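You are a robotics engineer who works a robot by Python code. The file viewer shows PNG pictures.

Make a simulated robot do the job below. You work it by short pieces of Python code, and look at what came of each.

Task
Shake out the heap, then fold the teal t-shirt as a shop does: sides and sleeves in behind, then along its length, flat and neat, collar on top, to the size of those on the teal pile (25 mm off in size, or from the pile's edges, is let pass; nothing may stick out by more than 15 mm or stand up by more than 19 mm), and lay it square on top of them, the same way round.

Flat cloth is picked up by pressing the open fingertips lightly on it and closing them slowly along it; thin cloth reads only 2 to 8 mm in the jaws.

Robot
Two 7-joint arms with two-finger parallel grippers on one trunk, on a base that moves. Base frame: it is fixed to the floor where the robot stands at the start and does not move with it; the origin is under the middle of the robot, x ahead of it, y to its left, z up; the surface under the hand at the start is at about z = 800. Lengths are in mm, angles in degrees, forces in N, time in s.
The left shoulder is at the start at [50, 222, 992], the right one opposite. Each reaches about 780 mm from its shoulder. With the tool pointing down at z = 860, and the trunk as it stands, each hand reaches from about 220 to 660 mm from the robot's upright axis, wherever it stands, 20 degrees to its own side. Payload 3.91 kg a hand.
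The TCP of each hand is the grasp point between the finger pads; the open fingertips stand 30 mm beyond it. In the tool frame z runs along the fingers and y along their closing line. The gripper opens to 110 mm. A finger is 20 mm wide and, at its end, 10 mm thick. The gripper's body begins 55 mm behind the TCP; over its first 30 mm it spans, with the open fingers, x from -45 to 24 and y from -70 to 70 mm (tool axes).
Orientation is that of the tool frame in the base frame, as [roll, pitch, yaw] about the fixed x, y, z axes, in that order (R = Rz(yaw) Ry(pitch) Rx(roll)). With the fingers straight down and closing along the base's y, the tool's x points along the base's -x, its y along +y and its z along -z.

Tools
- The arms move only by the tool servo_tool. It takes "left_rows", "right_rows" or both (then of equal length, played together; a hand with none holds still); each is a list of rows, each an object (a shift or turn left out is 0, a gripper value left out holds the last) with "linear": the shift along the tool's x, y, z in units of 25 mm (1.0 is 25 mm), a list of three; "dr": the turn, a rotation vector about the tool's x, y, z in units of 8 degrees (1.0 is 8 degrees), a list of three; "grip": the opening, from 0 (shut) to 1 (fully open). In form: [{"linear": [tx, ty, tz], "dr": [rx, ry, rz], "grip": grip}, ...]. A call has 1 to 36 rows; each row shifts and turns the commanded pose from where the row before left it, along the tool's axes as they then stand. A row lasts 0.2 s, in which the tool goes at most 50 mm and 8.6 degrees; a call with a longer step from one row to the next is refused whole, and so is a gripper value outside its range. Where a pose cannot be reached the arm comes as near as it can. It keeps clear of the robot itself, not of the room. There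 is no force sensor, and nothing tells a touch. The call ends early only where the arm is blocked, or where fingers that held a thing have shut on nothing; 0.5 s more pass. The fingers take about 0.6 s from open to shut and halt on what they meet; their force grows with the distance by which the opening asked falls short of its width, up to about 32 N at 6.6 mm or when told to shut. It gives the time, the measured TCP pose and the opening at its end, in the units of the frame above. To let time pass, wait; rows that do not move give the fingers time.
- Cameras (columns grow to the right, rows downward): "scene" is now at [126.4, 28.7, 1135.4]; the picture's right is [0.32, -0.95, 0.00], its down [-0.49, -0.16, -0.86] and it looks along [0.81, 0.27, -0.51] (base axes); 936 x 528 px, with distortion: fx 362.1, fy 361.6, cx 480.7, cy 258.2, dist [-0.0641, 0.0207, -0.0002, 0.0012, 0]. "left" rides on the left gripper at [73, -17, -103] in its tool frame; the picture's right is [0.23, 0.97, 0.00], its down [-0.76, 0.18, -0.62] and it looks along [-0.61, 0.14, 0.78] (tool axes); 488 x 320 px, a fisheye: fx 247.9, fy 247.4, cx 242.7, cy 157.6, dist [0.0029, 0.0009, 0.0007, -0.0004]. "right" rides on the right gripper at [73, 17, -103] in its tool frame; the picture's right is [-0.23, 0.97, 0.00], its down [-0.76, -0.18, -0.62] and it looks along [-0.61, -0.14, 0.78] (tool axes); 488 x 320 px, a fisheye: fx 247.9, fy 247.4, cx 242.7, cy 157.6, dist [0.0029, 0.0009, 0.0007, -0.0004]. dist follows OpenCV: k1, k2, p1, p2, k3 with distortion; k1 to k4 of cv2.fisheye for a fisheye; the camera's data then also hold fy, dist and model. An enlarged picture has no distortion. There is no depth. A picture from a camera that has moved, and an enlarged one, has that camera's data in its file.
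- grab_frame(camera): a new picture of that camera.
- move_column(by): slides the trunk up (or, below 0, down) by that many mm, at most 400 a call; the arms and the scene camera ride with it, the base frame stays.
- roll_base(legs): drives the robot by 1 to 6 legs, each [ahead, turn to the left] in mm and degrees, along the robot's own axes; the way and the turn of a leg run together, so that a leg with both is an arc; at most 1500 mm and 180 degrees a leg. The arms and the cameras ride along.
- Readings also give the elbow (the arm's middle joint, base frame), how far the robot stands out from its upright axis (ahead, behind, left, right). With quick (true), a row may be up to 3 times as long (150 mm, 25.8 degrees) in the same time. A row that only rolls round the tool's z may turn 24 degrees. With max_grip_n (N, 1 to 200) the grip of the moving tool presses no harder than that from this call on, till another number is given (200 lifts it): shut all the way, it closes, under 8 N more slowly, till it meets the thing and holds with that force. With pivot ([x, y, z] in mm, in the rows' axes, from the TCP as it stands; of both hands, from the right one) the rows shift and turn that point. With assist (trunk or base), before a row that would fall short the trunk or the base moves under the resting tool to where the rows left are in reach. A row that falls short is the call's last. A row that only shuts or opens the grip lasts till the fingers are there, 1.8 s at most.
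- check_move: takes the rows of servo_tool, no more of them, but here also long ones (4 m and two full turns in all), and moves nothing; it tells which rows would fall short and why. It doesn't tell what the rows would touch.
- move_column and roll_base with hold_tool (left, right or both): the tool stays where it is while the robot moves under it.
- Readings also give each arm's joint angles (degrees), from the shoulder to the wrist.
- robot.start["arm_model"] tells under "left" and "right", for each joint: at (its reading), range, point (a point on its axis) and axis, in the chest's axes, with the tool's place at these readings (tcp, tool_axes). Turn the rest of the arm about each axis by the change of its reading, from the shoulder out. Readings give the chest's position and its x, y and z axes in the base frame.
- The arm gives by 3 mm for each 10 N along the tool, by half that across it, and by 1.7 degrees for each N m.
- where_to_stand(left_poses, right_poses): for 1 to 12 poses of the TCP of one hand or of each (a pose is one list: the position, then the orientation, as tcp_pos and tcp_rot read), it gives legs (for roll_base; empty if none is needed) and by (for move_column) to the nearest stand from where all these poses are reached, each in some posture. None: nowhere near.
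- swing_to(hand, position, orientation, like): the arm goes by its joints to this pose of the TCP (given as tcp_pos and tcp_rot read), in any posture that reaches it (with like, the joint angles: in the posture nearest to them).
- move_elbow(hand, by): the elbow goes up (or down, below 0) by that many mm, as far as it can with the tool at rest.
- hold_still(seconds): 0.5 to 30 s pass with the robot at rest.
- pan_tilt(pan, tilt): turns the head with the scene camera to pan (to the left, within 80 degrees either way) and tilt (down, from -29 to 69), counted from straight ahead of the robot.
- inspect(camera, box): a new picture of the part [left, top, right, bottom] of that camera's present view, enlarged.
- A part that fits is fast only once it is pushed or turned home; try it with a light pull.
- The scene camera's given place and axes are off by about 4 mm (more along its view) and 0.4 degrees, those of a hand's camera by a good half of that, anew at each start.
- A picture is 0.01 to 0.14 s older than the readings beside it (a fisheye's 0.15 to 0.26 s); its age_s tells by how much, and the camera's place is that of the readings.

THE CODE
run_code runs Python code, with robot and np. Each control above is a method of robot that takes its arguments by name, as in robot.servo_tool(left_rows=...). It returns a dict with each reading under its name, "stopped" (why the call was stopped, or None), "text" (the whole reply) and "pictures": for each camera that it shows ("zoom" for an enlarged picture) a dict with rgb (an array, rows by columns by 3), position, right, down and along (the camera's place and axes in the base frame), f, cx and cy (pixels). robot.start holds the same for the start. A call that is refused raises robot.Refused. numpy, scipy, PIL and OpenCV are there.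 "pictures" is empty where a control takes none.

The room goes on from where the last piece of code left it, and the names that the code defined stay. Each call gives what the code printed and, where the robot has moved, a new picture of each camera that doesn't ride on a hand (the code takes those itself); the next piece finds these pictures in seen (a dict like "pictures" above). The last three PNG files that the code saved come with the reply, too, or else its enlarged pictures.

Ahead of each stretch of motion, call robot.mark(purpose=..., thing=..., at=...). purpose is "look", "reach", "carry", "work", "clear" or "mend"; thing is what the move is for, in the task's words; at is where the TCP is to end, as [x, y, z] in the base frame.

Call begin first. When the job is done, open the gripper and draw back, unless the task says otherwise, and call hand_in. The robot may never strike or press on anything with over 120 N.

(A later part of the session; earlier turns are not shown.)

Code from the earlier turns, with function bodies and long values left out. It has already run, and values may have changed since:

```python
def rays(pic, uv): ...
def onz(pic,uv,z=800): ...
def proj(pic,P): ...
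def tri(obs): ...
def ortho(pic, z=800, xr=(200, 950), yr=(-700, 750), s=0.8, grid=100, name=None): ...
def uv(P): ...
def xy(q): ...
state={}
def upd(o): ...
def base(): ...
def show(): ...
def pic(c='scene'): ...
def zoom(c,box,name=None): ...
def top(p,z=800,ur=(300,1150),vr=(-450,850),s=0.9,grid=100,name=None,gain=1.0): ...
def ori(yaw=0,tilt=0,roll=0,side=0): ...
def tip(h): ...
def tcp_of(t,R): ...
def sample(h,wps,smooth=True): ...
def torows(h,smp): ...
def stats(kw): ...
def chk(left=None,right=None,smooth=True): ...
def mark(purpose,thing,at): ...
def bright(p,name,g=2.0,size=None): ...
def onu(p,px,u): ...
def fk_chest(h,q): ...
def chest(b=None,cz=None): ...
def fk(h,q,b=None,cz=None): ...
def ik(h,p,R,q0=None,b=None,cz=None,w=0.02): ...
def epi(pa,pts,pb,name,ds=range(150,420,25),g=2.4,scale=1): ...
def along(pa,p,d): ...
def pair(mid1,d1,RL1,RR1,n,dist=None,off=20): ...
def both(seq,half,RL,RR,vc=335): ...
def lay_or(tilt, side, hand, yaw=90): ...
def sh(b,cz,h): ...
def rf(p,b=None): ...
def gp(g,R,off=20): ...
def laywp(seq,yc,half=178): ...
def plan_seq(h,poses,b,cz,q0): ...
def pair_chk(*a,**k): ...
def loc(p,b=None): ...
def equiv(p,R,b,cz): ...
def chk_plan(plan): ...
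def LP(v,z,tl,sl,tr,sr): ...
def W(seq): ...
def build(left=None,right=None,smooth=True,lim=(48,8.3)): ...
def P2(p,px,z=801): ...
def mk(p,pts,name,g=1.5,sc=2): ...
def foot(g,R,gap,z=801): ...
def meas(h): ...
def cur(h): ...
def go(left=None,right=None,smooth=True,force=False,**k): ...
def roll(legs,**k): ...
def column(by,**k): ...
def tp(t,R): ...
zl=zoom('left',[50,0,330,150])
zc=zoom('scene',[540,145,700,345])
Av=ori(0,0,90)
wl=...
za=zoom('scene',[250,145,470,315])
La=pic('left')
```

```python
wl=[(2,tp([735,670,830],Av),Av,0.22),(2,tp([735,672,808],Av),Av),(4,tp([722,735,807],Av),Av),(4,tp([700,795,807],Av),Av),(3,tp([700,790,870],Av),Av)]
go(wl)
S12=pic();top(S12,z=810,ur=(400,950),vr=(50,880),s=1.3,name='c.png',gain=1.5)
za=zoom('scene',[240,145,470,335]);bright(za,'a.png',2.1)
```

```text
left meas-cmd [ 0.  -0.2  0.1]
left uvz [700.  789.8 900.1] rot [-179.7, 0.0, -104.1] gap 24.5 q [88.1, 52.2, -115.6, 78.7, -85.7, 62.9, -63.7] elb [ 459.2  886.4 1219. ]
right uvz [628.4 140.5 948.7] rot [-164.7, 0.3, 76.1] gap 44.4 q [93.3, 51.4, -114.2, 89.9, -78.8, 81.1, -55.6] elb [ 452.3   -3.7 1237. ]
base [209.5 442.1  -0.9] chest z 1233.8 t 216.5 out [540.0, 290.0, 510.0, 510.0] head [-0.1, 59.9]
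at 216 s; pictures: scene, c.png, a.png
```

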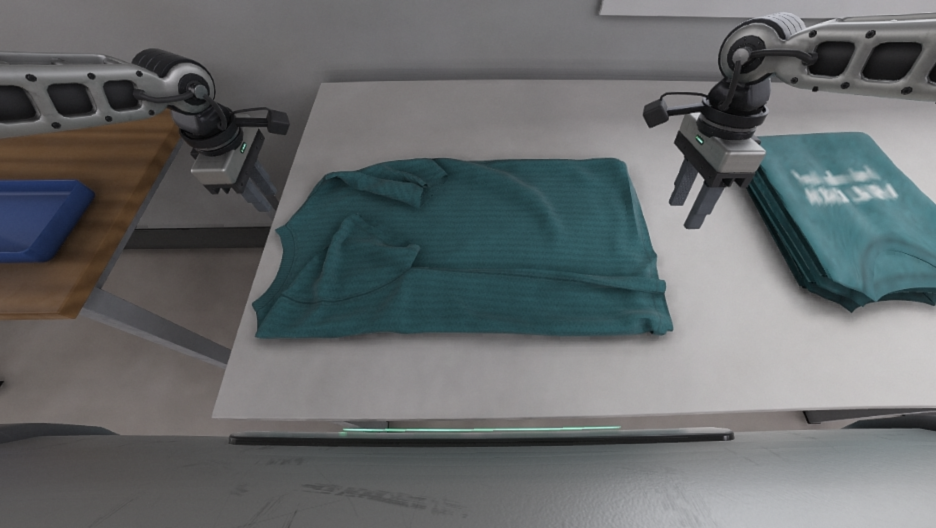

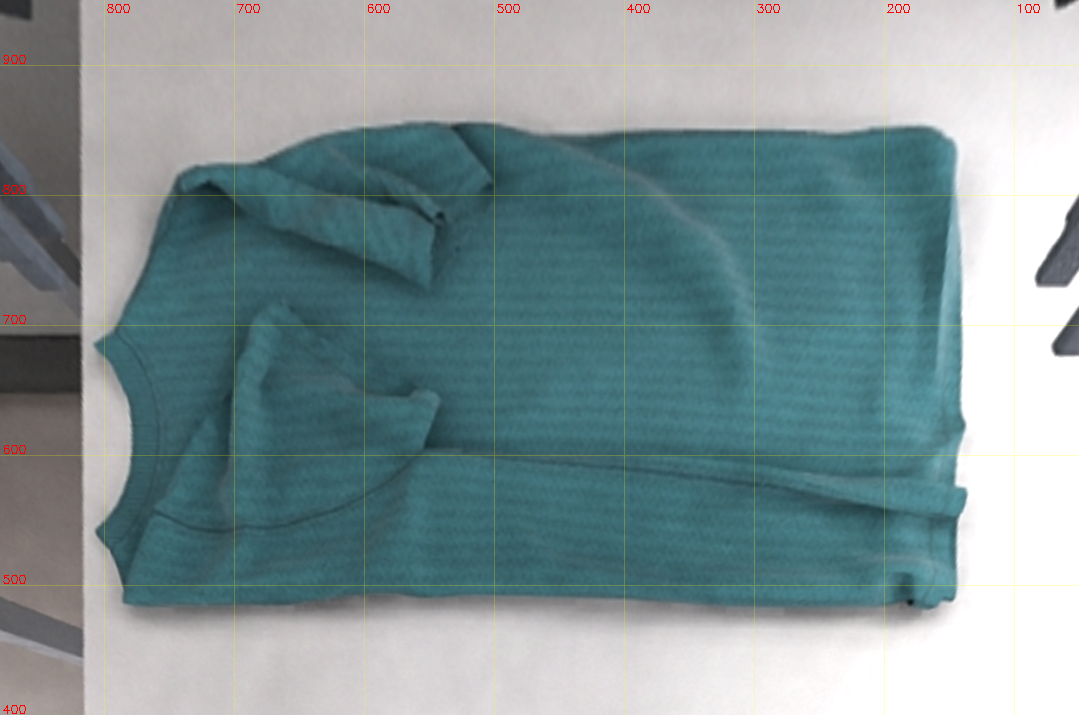

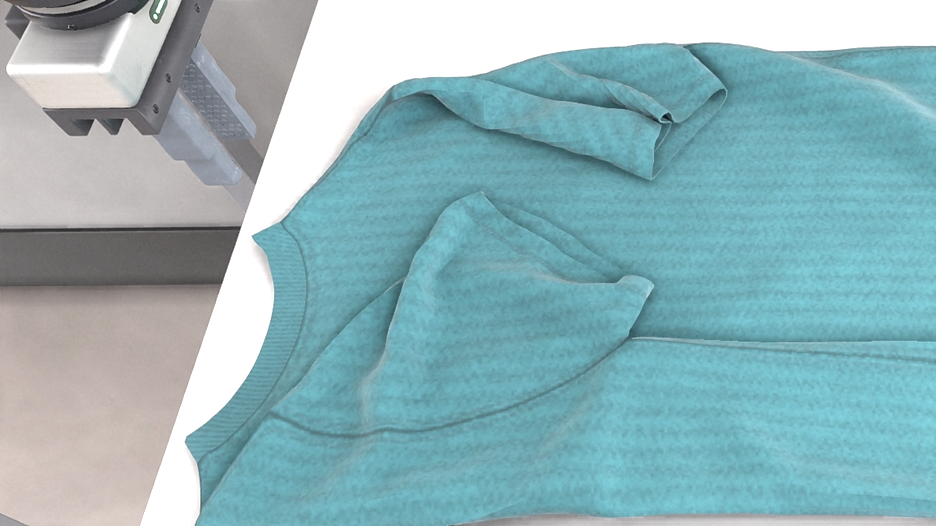

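```python
gL=np.array([750,560,0.]);RLs=ori(-22,0,90)
gR=np.array([828,205,0.]);RRh=ori(0,4,-90)
mark('reach','the far sleeve and hem corner',gL+[0,0,840])
column(-145,hold_tool='both')
go([(8,gL+[0,0,885],RLs,.38)],[(8,tp(gR+[0,0,858],RRh),RRh,.46)])
La=pic('left');Ra=pic('right')
mk(La,foot(gL,RLs,42,809),'a.png');mk(Ra,foot(gR,RRh,50,803),'b.png')
```

```text
left uvz [699.9 790.5 900.5] rot [-179.8, 0.0, -104.1] gap 24.5 q [104.2, 57.4, -110.8, 85.8, -81.7, 81.7, -63.0] elb [ 435.4  903.2 1128. ]
right uvz [628.3 140.2 948.9] rot [-164.7, 0.4, 76.1] gap 44.4 q [108.2, 54.2, -107.7, 92.8, -70.9, 99.3, -53.6] elb [ 433.9  -12.4 1145. ]
base [209.5 442.1  -0.9] chest z 1091.7 t 219.1 out [540.0, 290.0, 530.0, 520.0] head [-0.1, 59.9]
left meas-cmd [ 0.8  0.3 -0.5]
right meas-cmd [-0.5  0.7 -0.2]
left uvz [750.8 560.3 884.5] rot [179.8, 0.0, -125.8] gap 41.5 q [97.5, 21.8, -106.2, 70.0, -78.6, 80.2, -64.9] elb [ 543.8  753.9 1121. ]
right uvz [825.5 205.7 887.7] rot [176.2, -0.3, 76.0] gap 50.3 q [94.4, 21.7, -105.6, 43.6, -78.0, 79.8, -69.9] elb [ 536.8  124.6 1106. ]
base [209.5 442.1  -0.9] chest z 1089.3 t 221.2 out [670.0, 290.0, 390.0, 380.0] head [-0.1, 59.9]
at 221 s; pictures: scene, a.png, b.png
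```

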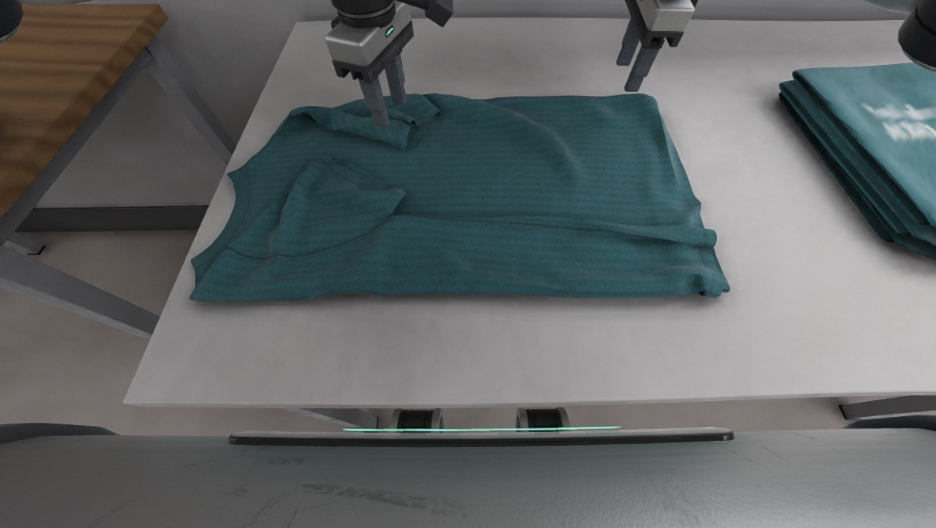

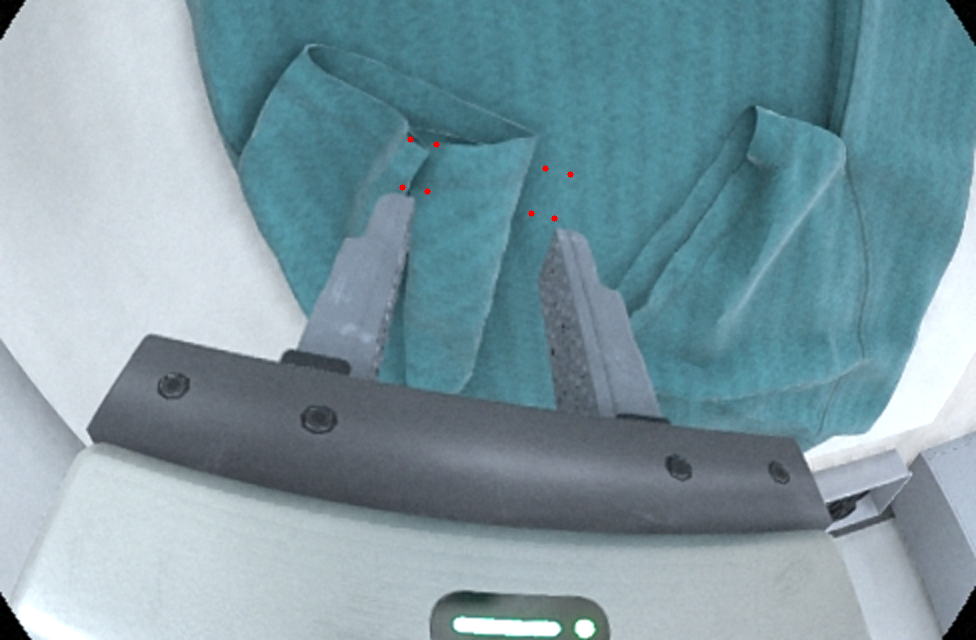

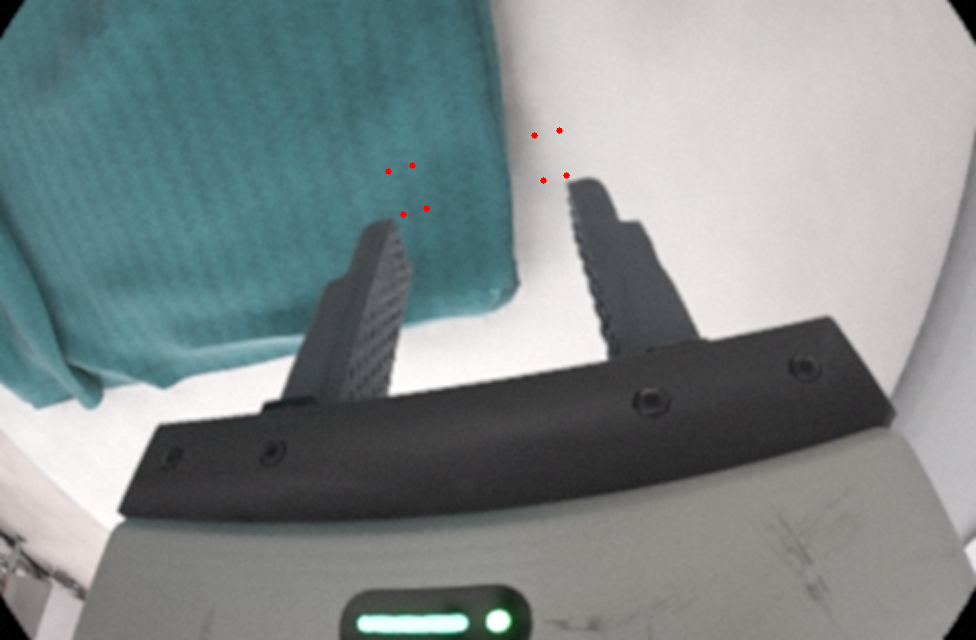

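```python
gL=np.array([747.5,562,0.]);gR=np.array([821,203,0.]);RRh=ori(0,3,-90)
go([(4,gL+[0,0,845],RLs,.3),(2,gL+[0,0,836],RLs)],[(4,tp(gR+[0,0,812],RRh),RRh,.46),(2,tp(gR+[0,0,802],RRh),RRh)])
def pinch(hands,n=6):
    w={}
    for h in hands:
        g=state[h+'_finger_gap']/110;p,R=cur(h)
        w[h]=[(n,p+[0,0,0.05],R,(g,0.0)),(2,p,R,0)]
    return go(w.get('left'),w.get('right'),smooth=False)
pinch(['left','right'])
La=pic('left');Ra=pic('right');bright(La,'a.png',1.5,(976,640));bright(Ra,'b.png',1.5,(976,640))
```

```text
left meas-cmd [-0.4 -0.2  0.9]
right meas-cmd [ 0.5 -0.4  2.1]
left uvz [747.1 561.8 836.9] rot [-179.7, 0.2, -126.3] gap 32.5 q [92.9, 22.0, -107.9, 70.7, -82.0, 74.9, -64.3] elb [ 544.5  755.2 1098. ]
right uvz [819.9 202.6 834.1] rot [176.9, 0.0, 76.0] gap 50.2 q [89.0, 21.5, -106.3, 43.0, -79.4, 75.1, -70.1] elb [ 537.5  125.8 1079. ]
base [209.5 442.1  -0.9] chest z 1089.4 t 222.8 out [670.0, 290.0, 390.0, 380.0] head [-0.1, 59.9]
left meas-cmd [0.2 0.  0. ]
right meas-cmd [-0.1 -0.3  1.3]
left uvz [747.3 561.9 836.9] rot [-179.7, -0.1, -126.4] gap 3.6 q [92.8, 22.1, -107.7, 70.6, -81.8, 75.0, -64.7] elb [ 544.2  756.1 1097. ]
right uvz [819.3 202.7 833.3] rot [176.8, -0.1, 76.0] gap 6.8 q [89.1, 21.9, -106.3, 43.8, -79.5, 74.9, -69.7] elb [ 537.1  123.6 1079. ]
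base [209.5 442.1  -0.9] chest z 1089.3 t 230.8 out [670.0, 290.0, 390.0, 380.0] head [-0.1, 59.9]
at 231 s; pictures: scene, a.png, b.png
```

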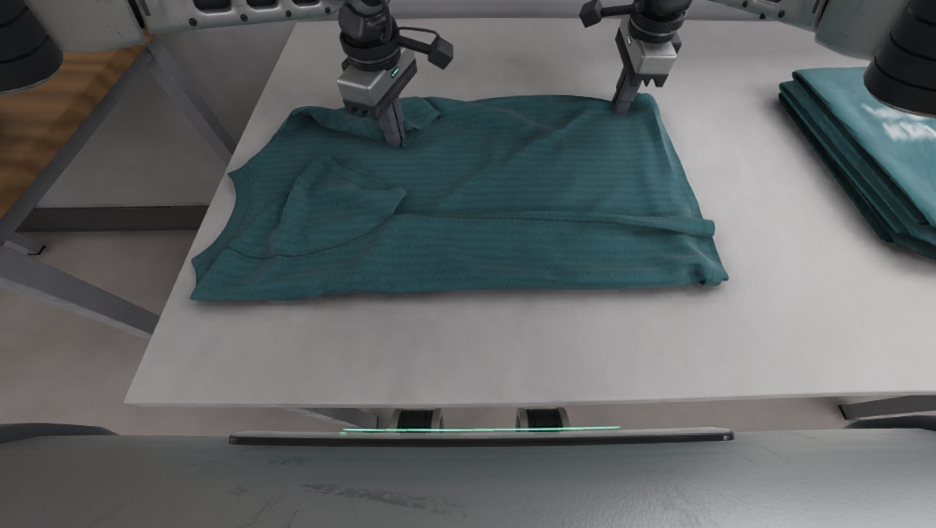

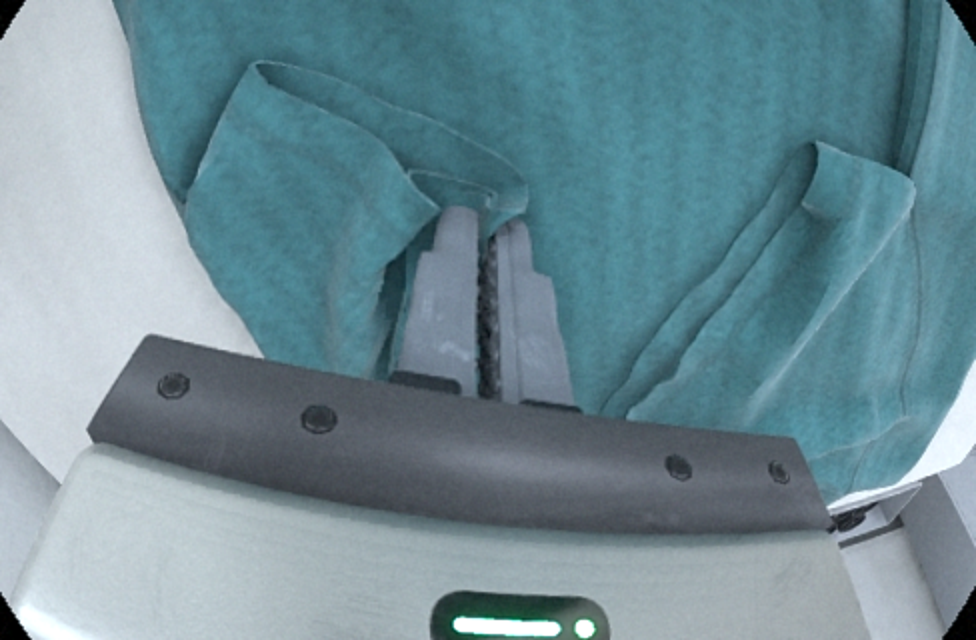

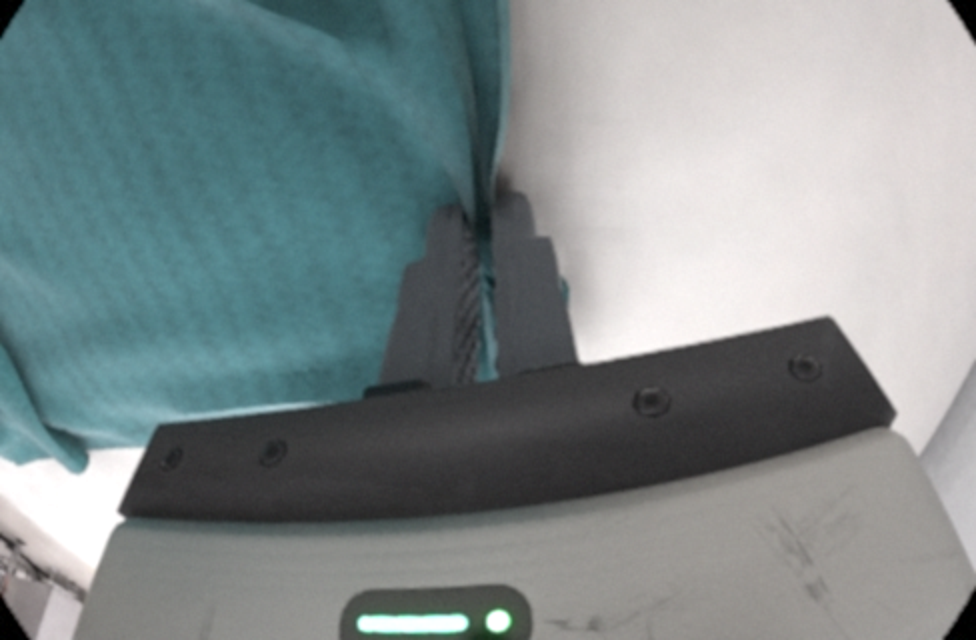

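```python
S12=pic();top(S12,z=810,ur=(400,950),vr=(50,880),s=1.3,name='c.png',gain=1.5)
A1=ori(-30,5,90);A2=ori(-40,20,90);B1=ori(0,10,-90);B2=ori(0,15,-90)
wl=[(3,tp([752,575,860],A1),A1),(7,tp([830,645,945],A2),A2)]
wr=[(3,tp([820,203,815],B1),B1),(7,tp([805,203,845],B2),B2)]
mark('work','fold the far side and sleeve in',wl[-1][1])
go(wl,wr)
za=zoom('scene',[200,0,520,230]);bright(za,'a.png',2.1)
La=pic('left');bright(La,'b.png',1.5,(976,640))
```

```text
left meas-cmd [-0.4 -0.4 -0.8]
right meas-cmd [ 0.8 -0.7  0. ]
left uvz [821.8 651.1 972.4] rot [-160.2, 0.2, -143.6] gap 3.6 q [101.2, 35.3, -98.2, 64.9, -77.8, 72.8, -100.3] elb [ 512.5  817.3 1136. ]
right uvz [798.1 202.3 874. ] rot [164.9, 0.1, 76.1] gap 6.6 q [97.0, 35.7, -108.6, 72.9, -89.5, 65.7, -52.7] elb [ 504.8   58.9 1114. ]
base [209.5 442.1  -0.9] chest z 1089.8 t 233.3 out [650.0, 290.0, 440.0, 450.0] head [-0.1, 59.9]
at 234 s; pictures: scene, c.png, a.png, b.png
```

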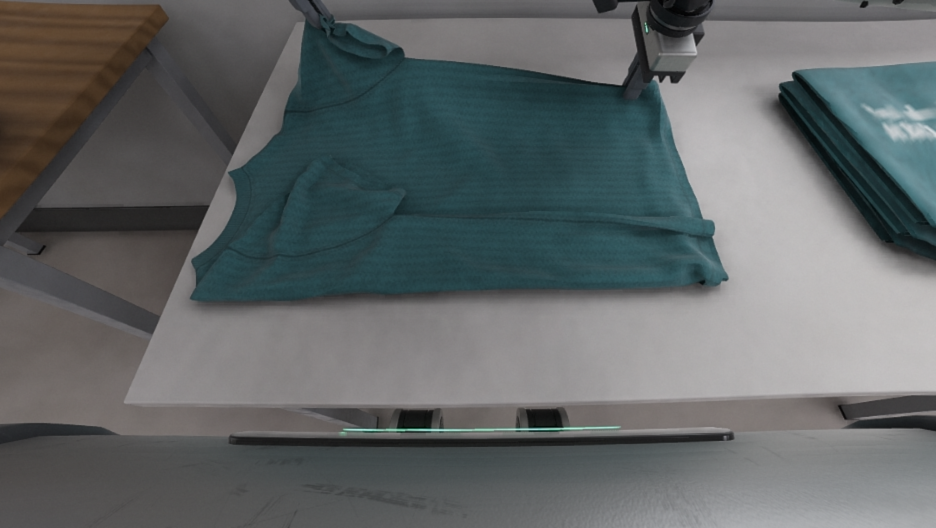

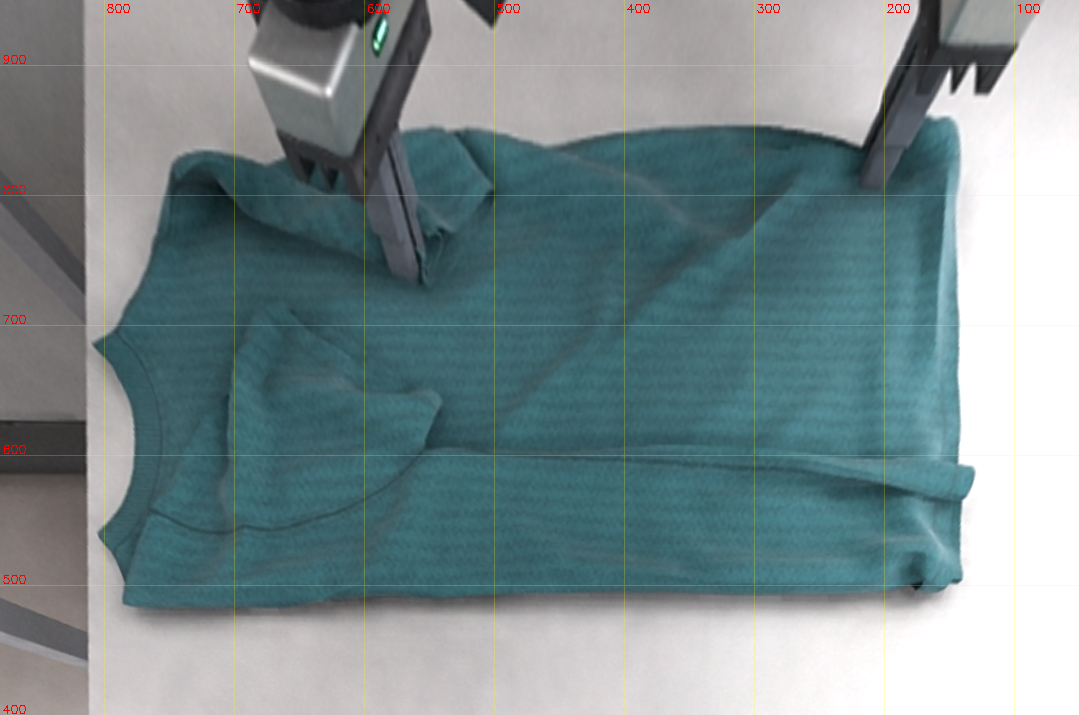

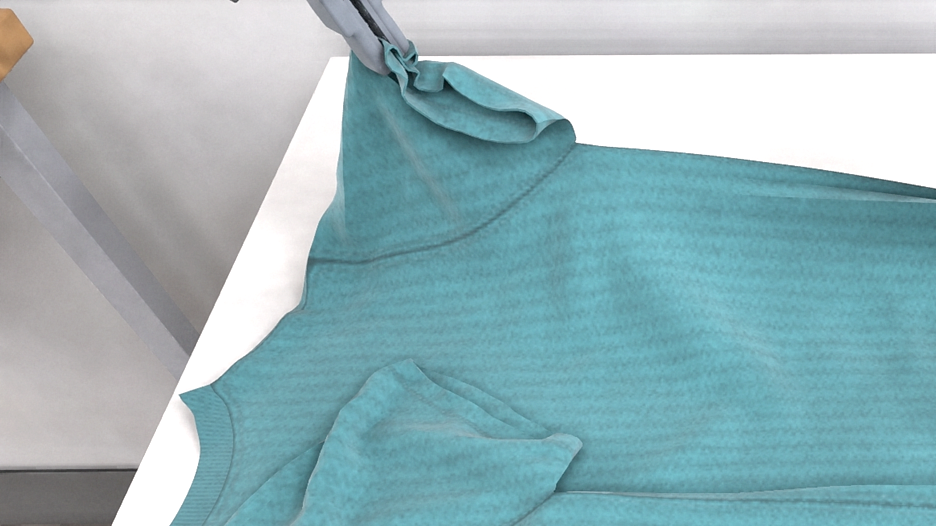

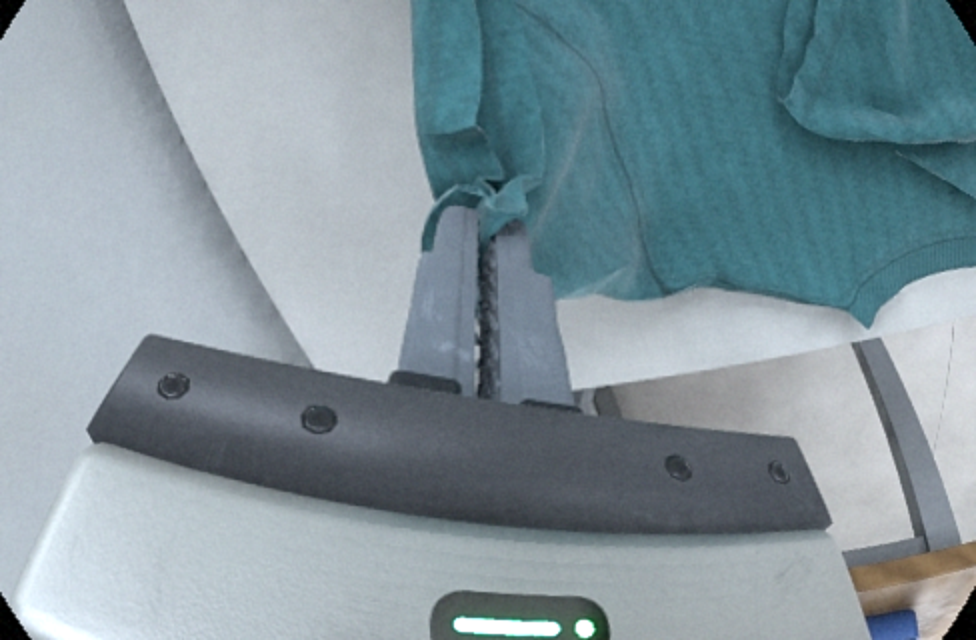

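```python
A3=ori(-48,28,90);A4=ori(-52,35,90);B3=ori(0,28,-90);B4=ori(0,38,-90)
wl=[(3,tp([765,650,962],A2),A2),(3,tp([690,655,945],A3),A3),(3,tp([630,657,893],A4),A4),(2,tp([605,658,848],A4),A4)]
wr=[(3,tp([778,203,856],B2),B2),(3,tp([752,203,850],B3),B3),(3,tp([735,203,835],B4),B4),(2,tp([728,203,824],B4),B4)]
go(wl,wr)
column(143,hold_tool='both')
S12=pic();top(S12,z=812,ur=(400,950),vr=(50,880),s=1.3,name='c.png',gain=1.5)
La=pic('left');Ra=pic('right');bright(La,'a.png',1.5,(976,640));bright(Ra,'b.png',1.5,(976,640))
```

```text
left meas-cmd [-0.2 -0.4  0.3]
right meas-cmd [-0.8  1.1 -0. ]
left uvz [594.2 671.2 872.9] rot [-145.0, 0.0, -156.2] gap 3.6 q [90.2, 81.8, -104.1, 128.8, -95.8, 44.3, -95.2] elb [ 325.4  956.1 1085. ]
right uvz [708.8 204.1 847.6] rot [142.2, 0.1, 75.9] gap 4.4 q [96.1, 55.1, -116.1, 114.6, -135.6, 55.1, -11.7] elb [ 436.8  -15.8 1101. ]
base [209.5 442.1  -0.9] chest z 1089.9 t 236.5 out [530.0, 290.0, 580.0, 530.0] head [-0.1, 59.9]
left uvz [595.  671.8 872.2] rot [-145.0, 0.1, -156.2] gap 3.6 q [75.5, 70.4, -116.7, 114.9, -117.4, 21.6, -86.1] elb [ 374.3  937.4 1193. ]
right uvz [709.3 204.2 846.8] rot [142.3, 0.0, 75.9] gap 4.4 q [76.3, 46.4, -118.6, 98.8, -157.1, 44.9, 3.1] elb [ 462.3   14.3 1170. ]
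base [209.5 442.1  -0.9] chest z 1231.3 t 239.3 out [530.0, 290.0, 560.0, 500.0] head [-0.1, 59.9]
at 242 s; pictures: scene, c.png, a.png, b.png
```

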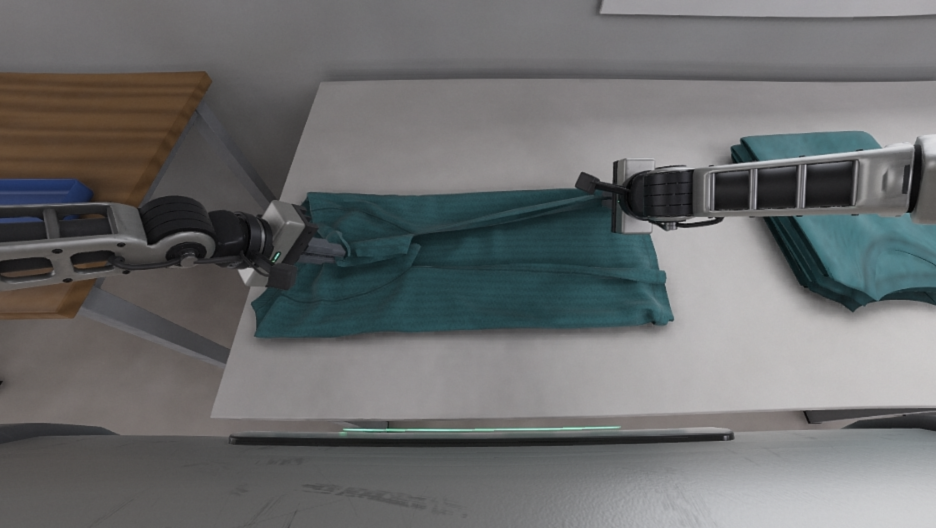

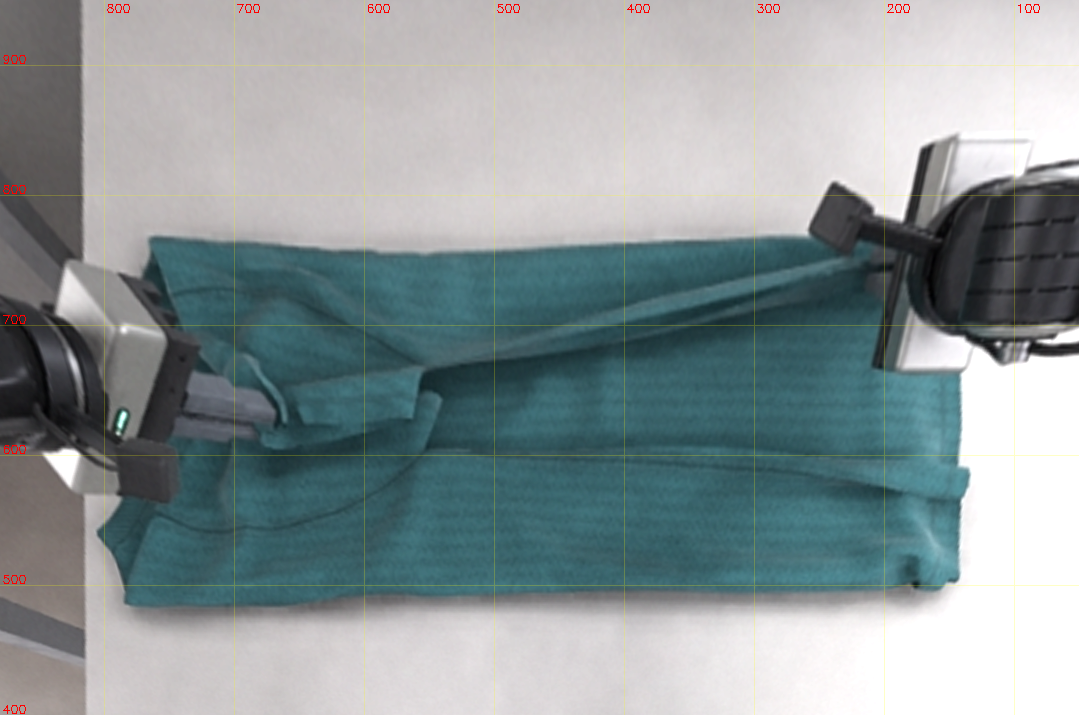

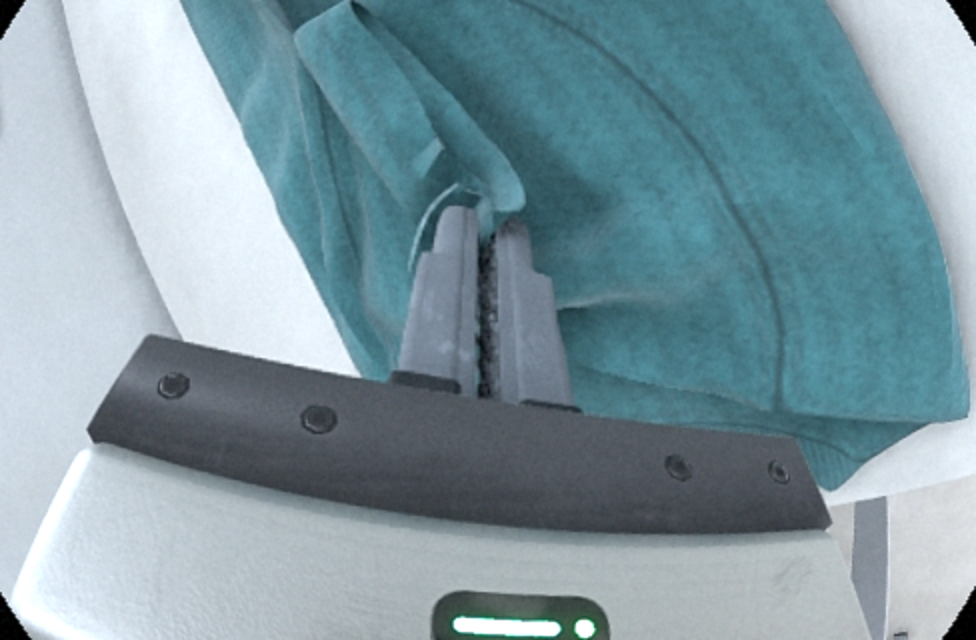

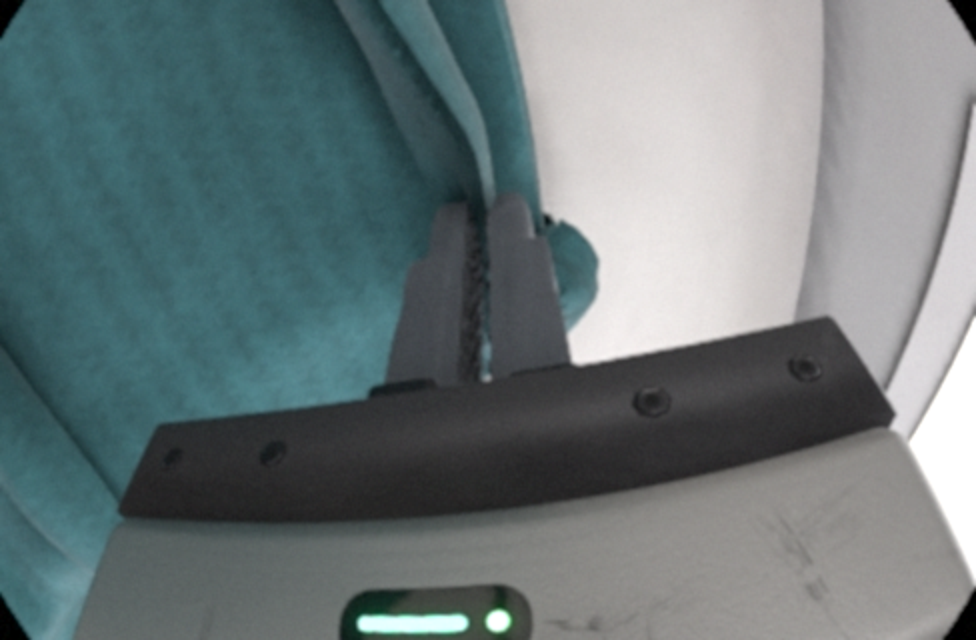

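```python
mark('clear','the far sleeve and hem corner',[560,680,930])
aL=uv(A4[:,2]);aR=uv(B4[:,2])
tl=np.array([590,650,824.]);tr=np.array([722,203,815.])
wl=[(2,tp(tl,A4),A4),(1,None,None,.2),(3,tp(tl-40*aL+[-10,5,0],A4),A4,.2),(4,tp([560,690,925],ori(-20,10,90)),ori(-20,10,90),.15)]
wr=[(2,tp(tr,B4),B4),(1,None,None,.2),(3,tp(tr-40*aR+[-10,0,0],B4),B4,.2),(4,tp([720,170,915],ori(0,5,-90)),ori(0,5,-90),.15)]
go(wl,wr)
S12=pic();top(S12,z=812,ur=(400,950),vr=(50,880),s=1.3,name='c.png',gain=1.5)
za=zoom('scene',[240,175,470,345]);bright(za,'a.png',2.1)
Ra=pic('right');bright(Ra,'b.png',1.5,(976,640))
```

```text
left meas-cmd [-0.5  0.4  0.9]
right meas-cmd [-0.1 -0.9  1.3]
left uvz [554.6 692.1 955.4] rot [-170.0, -0.2, -123.8] gap 16.5 q [83.9, 71.6, -104.3, 130.6, -111.9, 68.7, -45.9] elb [ 374.8  939.6 1216. ]
right uvz [717.3 169.1 946.2] rot [174.9, -0.1, 76.0] gap 16.5 q [95.4, 44.4, -117.1, 84.9, -87.0, 63.1, -51.0] elb [ 476.8   22.  1245. ]
base [209.5 442.1  -0.9] chest z 1233.1 t 249.8 out [560.0, 290.0, 560.0, 490.0] head [-0.1, 59.9]
at 250 s; pictures: scene, c.png, a.png, b.png
```

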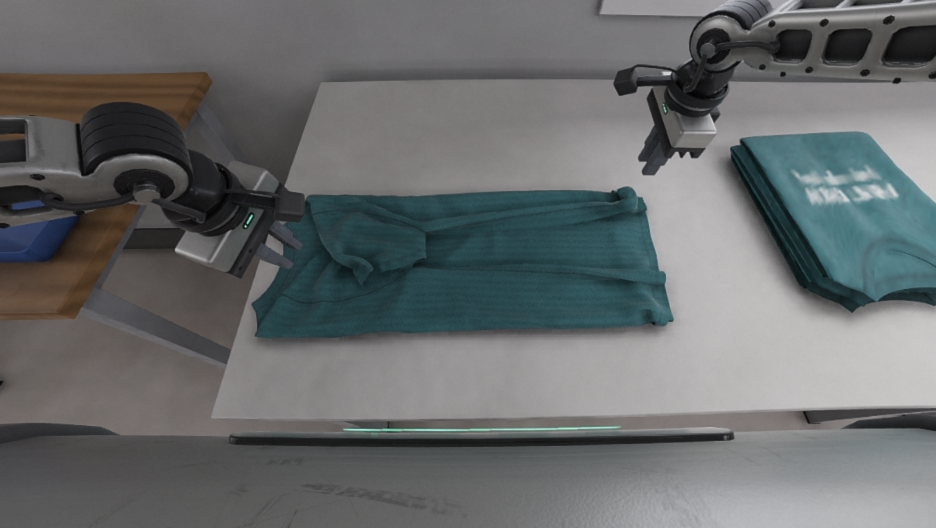

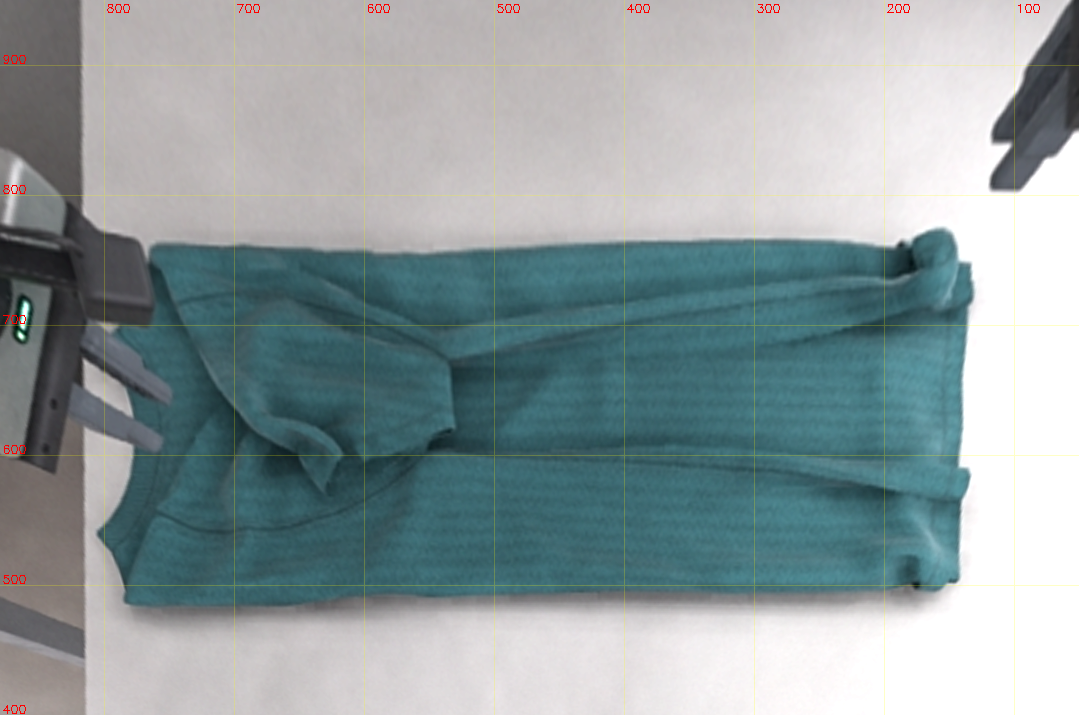

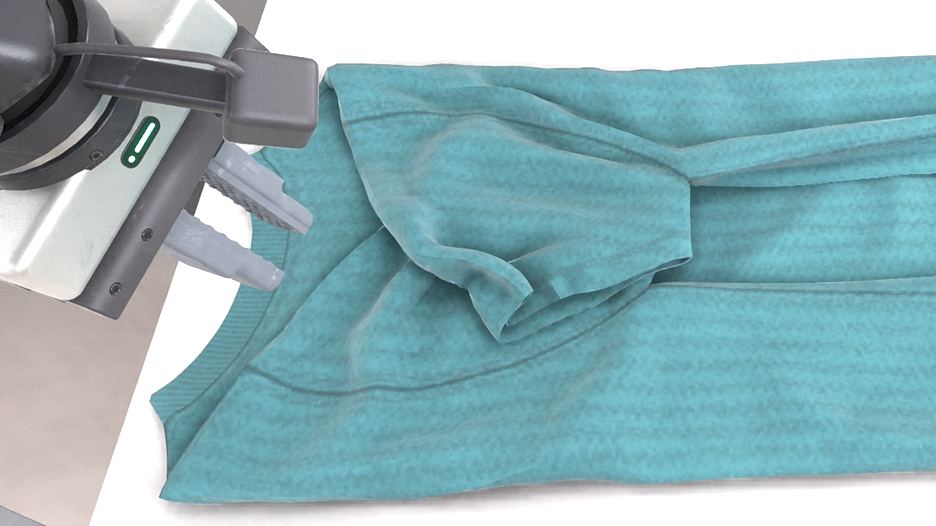

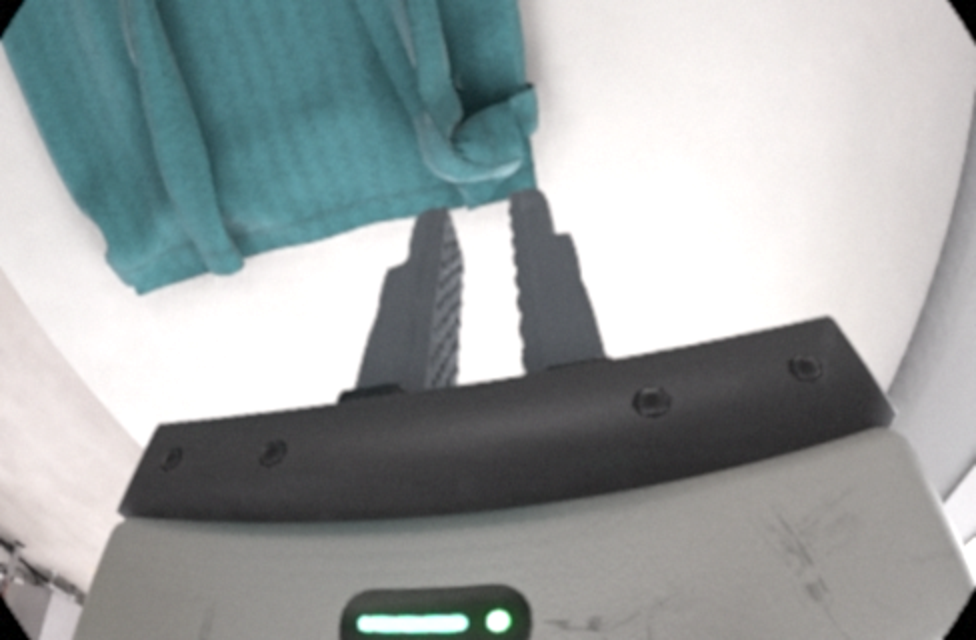

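```python
zc=zoom('scene',[570,170,680,240]);bright(zc,'a.png',2.1)
zr=zoom('right',[170,10,290,120]);bright(zr,'b.png',1.8,(976,976))
zd=zoom('scene',[600,255,700,340]);bright(zd,'c.png',2.1)
```

```text
at 250 s; pictures: a.png, b.png, c.png
```

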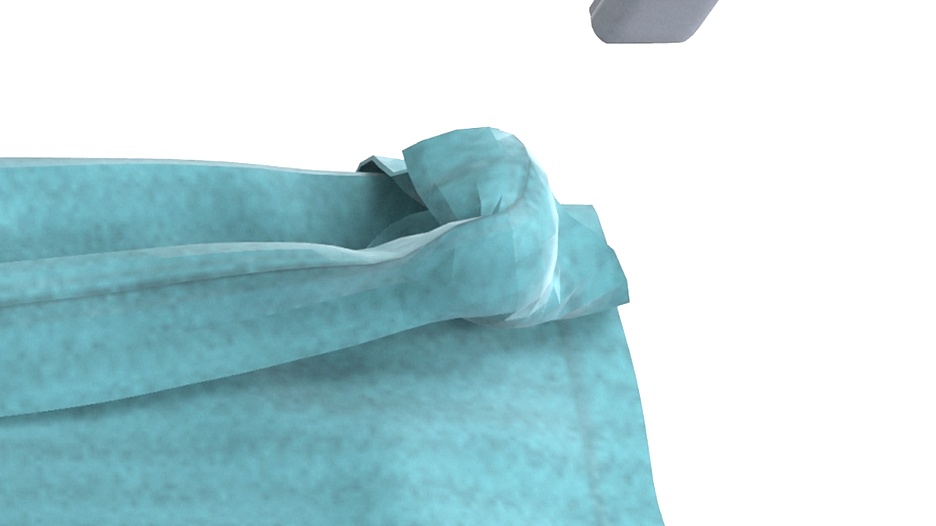

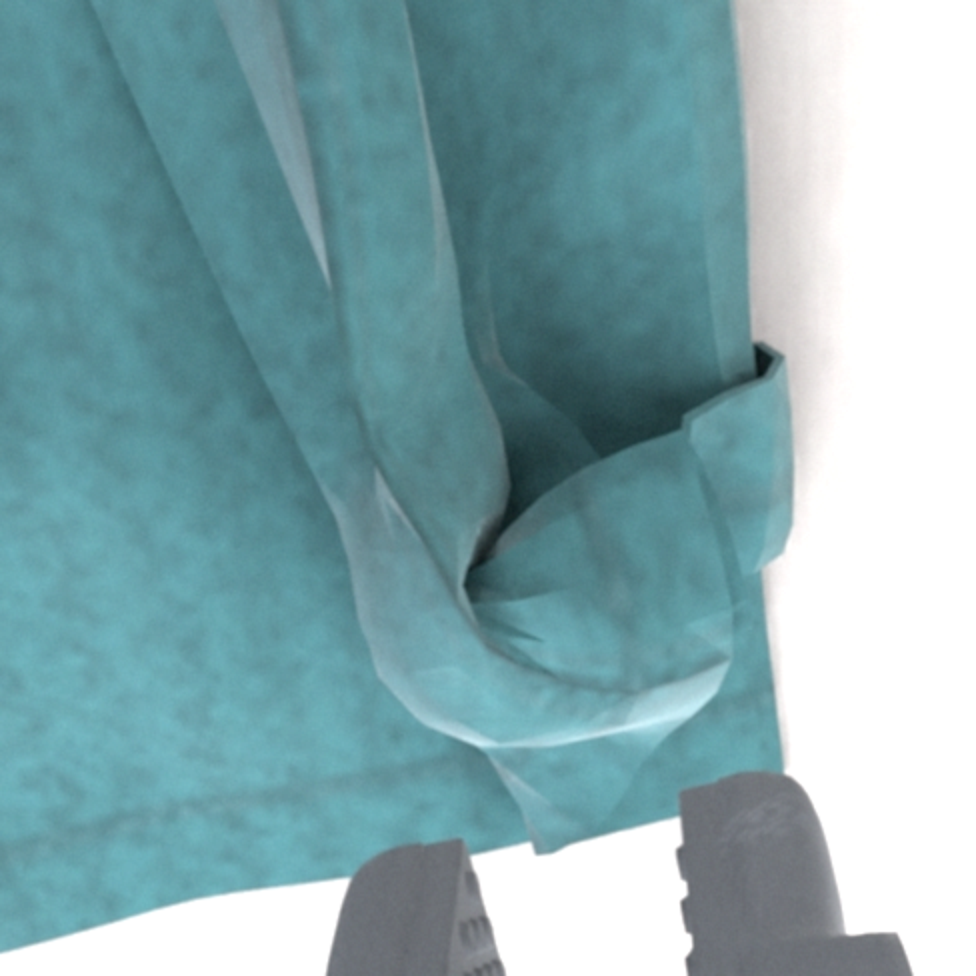

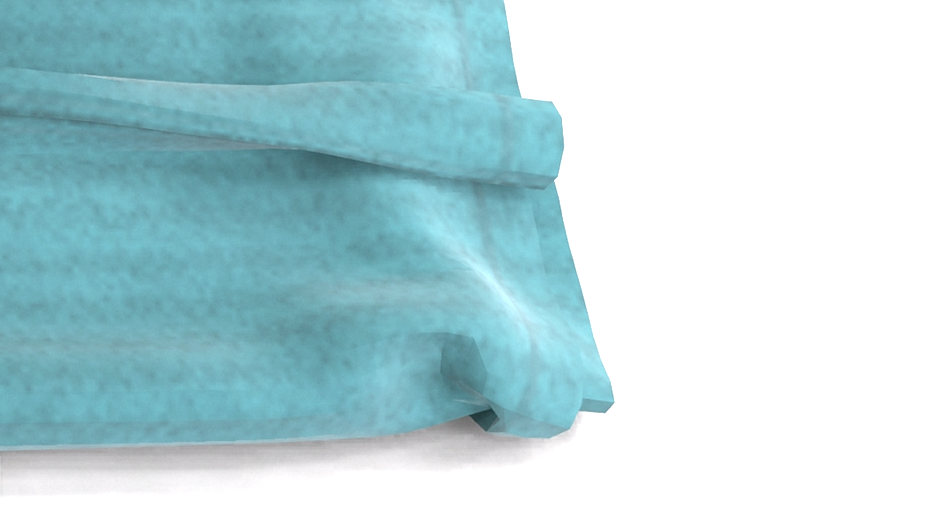

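```python
for nm,a,b in [('corner',[403,151],[688,428]),('hem edge',[372,157],[765,345]),('pocket',[480,216],[470,580]),('tip',[629,301],[538,853])]:
    X,e=tri([(zc,a),(zr,[b[0]/2,b[1]/2])]);print(nm,uv(X),e)
print(P2(za,[[502,342],[533,293],[470,295],[440,245]],822))
Bv=ori(0,5,-90);Av=ori(-10,0,90)
mark('work','smooth the hem corner and the sleeve',[735,110,860])
wr=[(4,tp([748,208,850],Bv),Bv,0.0),(3,tp([748,208,811],Bv),Bv),(4,tp([744,160,810],Bv),Bv),(3,tp([738,112,808],Bv),Bv),(3,tp([738,110,880],Bv),Bv)]
wl=[(4,tp([665,655,870],Av),Av,0.15),(3,tp([658,652,819],Av),Av),(4,tp([605,642,818],Av),Av),(3,tp([555,634,817],Av),Av),(3,tp([545,645,900],Av),Av)]
go(wl,wr)
zc=zoom('scene',[570,170,680,240]);bright(zc,'a.png',2.1)
Ra=pic('right');bright(Ra,'b.png',1.5,(976,640))
La=pic('left');bright(La,'c.png',1.5,(976,640))
```

```text
corner [742.8 189.3 838.1] [1.2, 1.2]
hem edge [754.7 190.9 822.4] [0.2, 0.2]
pocket [714.1 181.3 848.2] [0.3, 0.3]
tip [711.7 133.7 818.6] [1.2, 1.2]
[[563.5 623.6 822. ]
 [592.4 611.4 822. ]
 [591.7 645.  822. ]
 [623.1 666.6 822. ]]
left meas-cmd [-0.2  0.5  0.6]
right meas-cmd [ 0.1 -0.5  0.7]
left uvz [544.8 645.5 930.6] rot [-180.0, 0.0, -114.4] gap 16.5 q [81.5, 56.9, -105.1, 124.9, -107.1, 74.7, -28.8] elb [ 439.1  901.  1202. ]
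right uvz [735.5 109.5 910.6] rot [174.9, -0.1, 76.0] gap 0.0 q [88.8, 45.7, -115.5, 72.8, -84.9, 60.0, -64.0] elb [ 473.    16.9 1221. ]
base [209.5 442.1  -0.9] chest z 1233.8 t 253.6 out [580.0, 290.0, 520.0, 490.0] head [-0.1, 59.9]
at 254 s; pictures: scene, a.png, b.png, c.png
```

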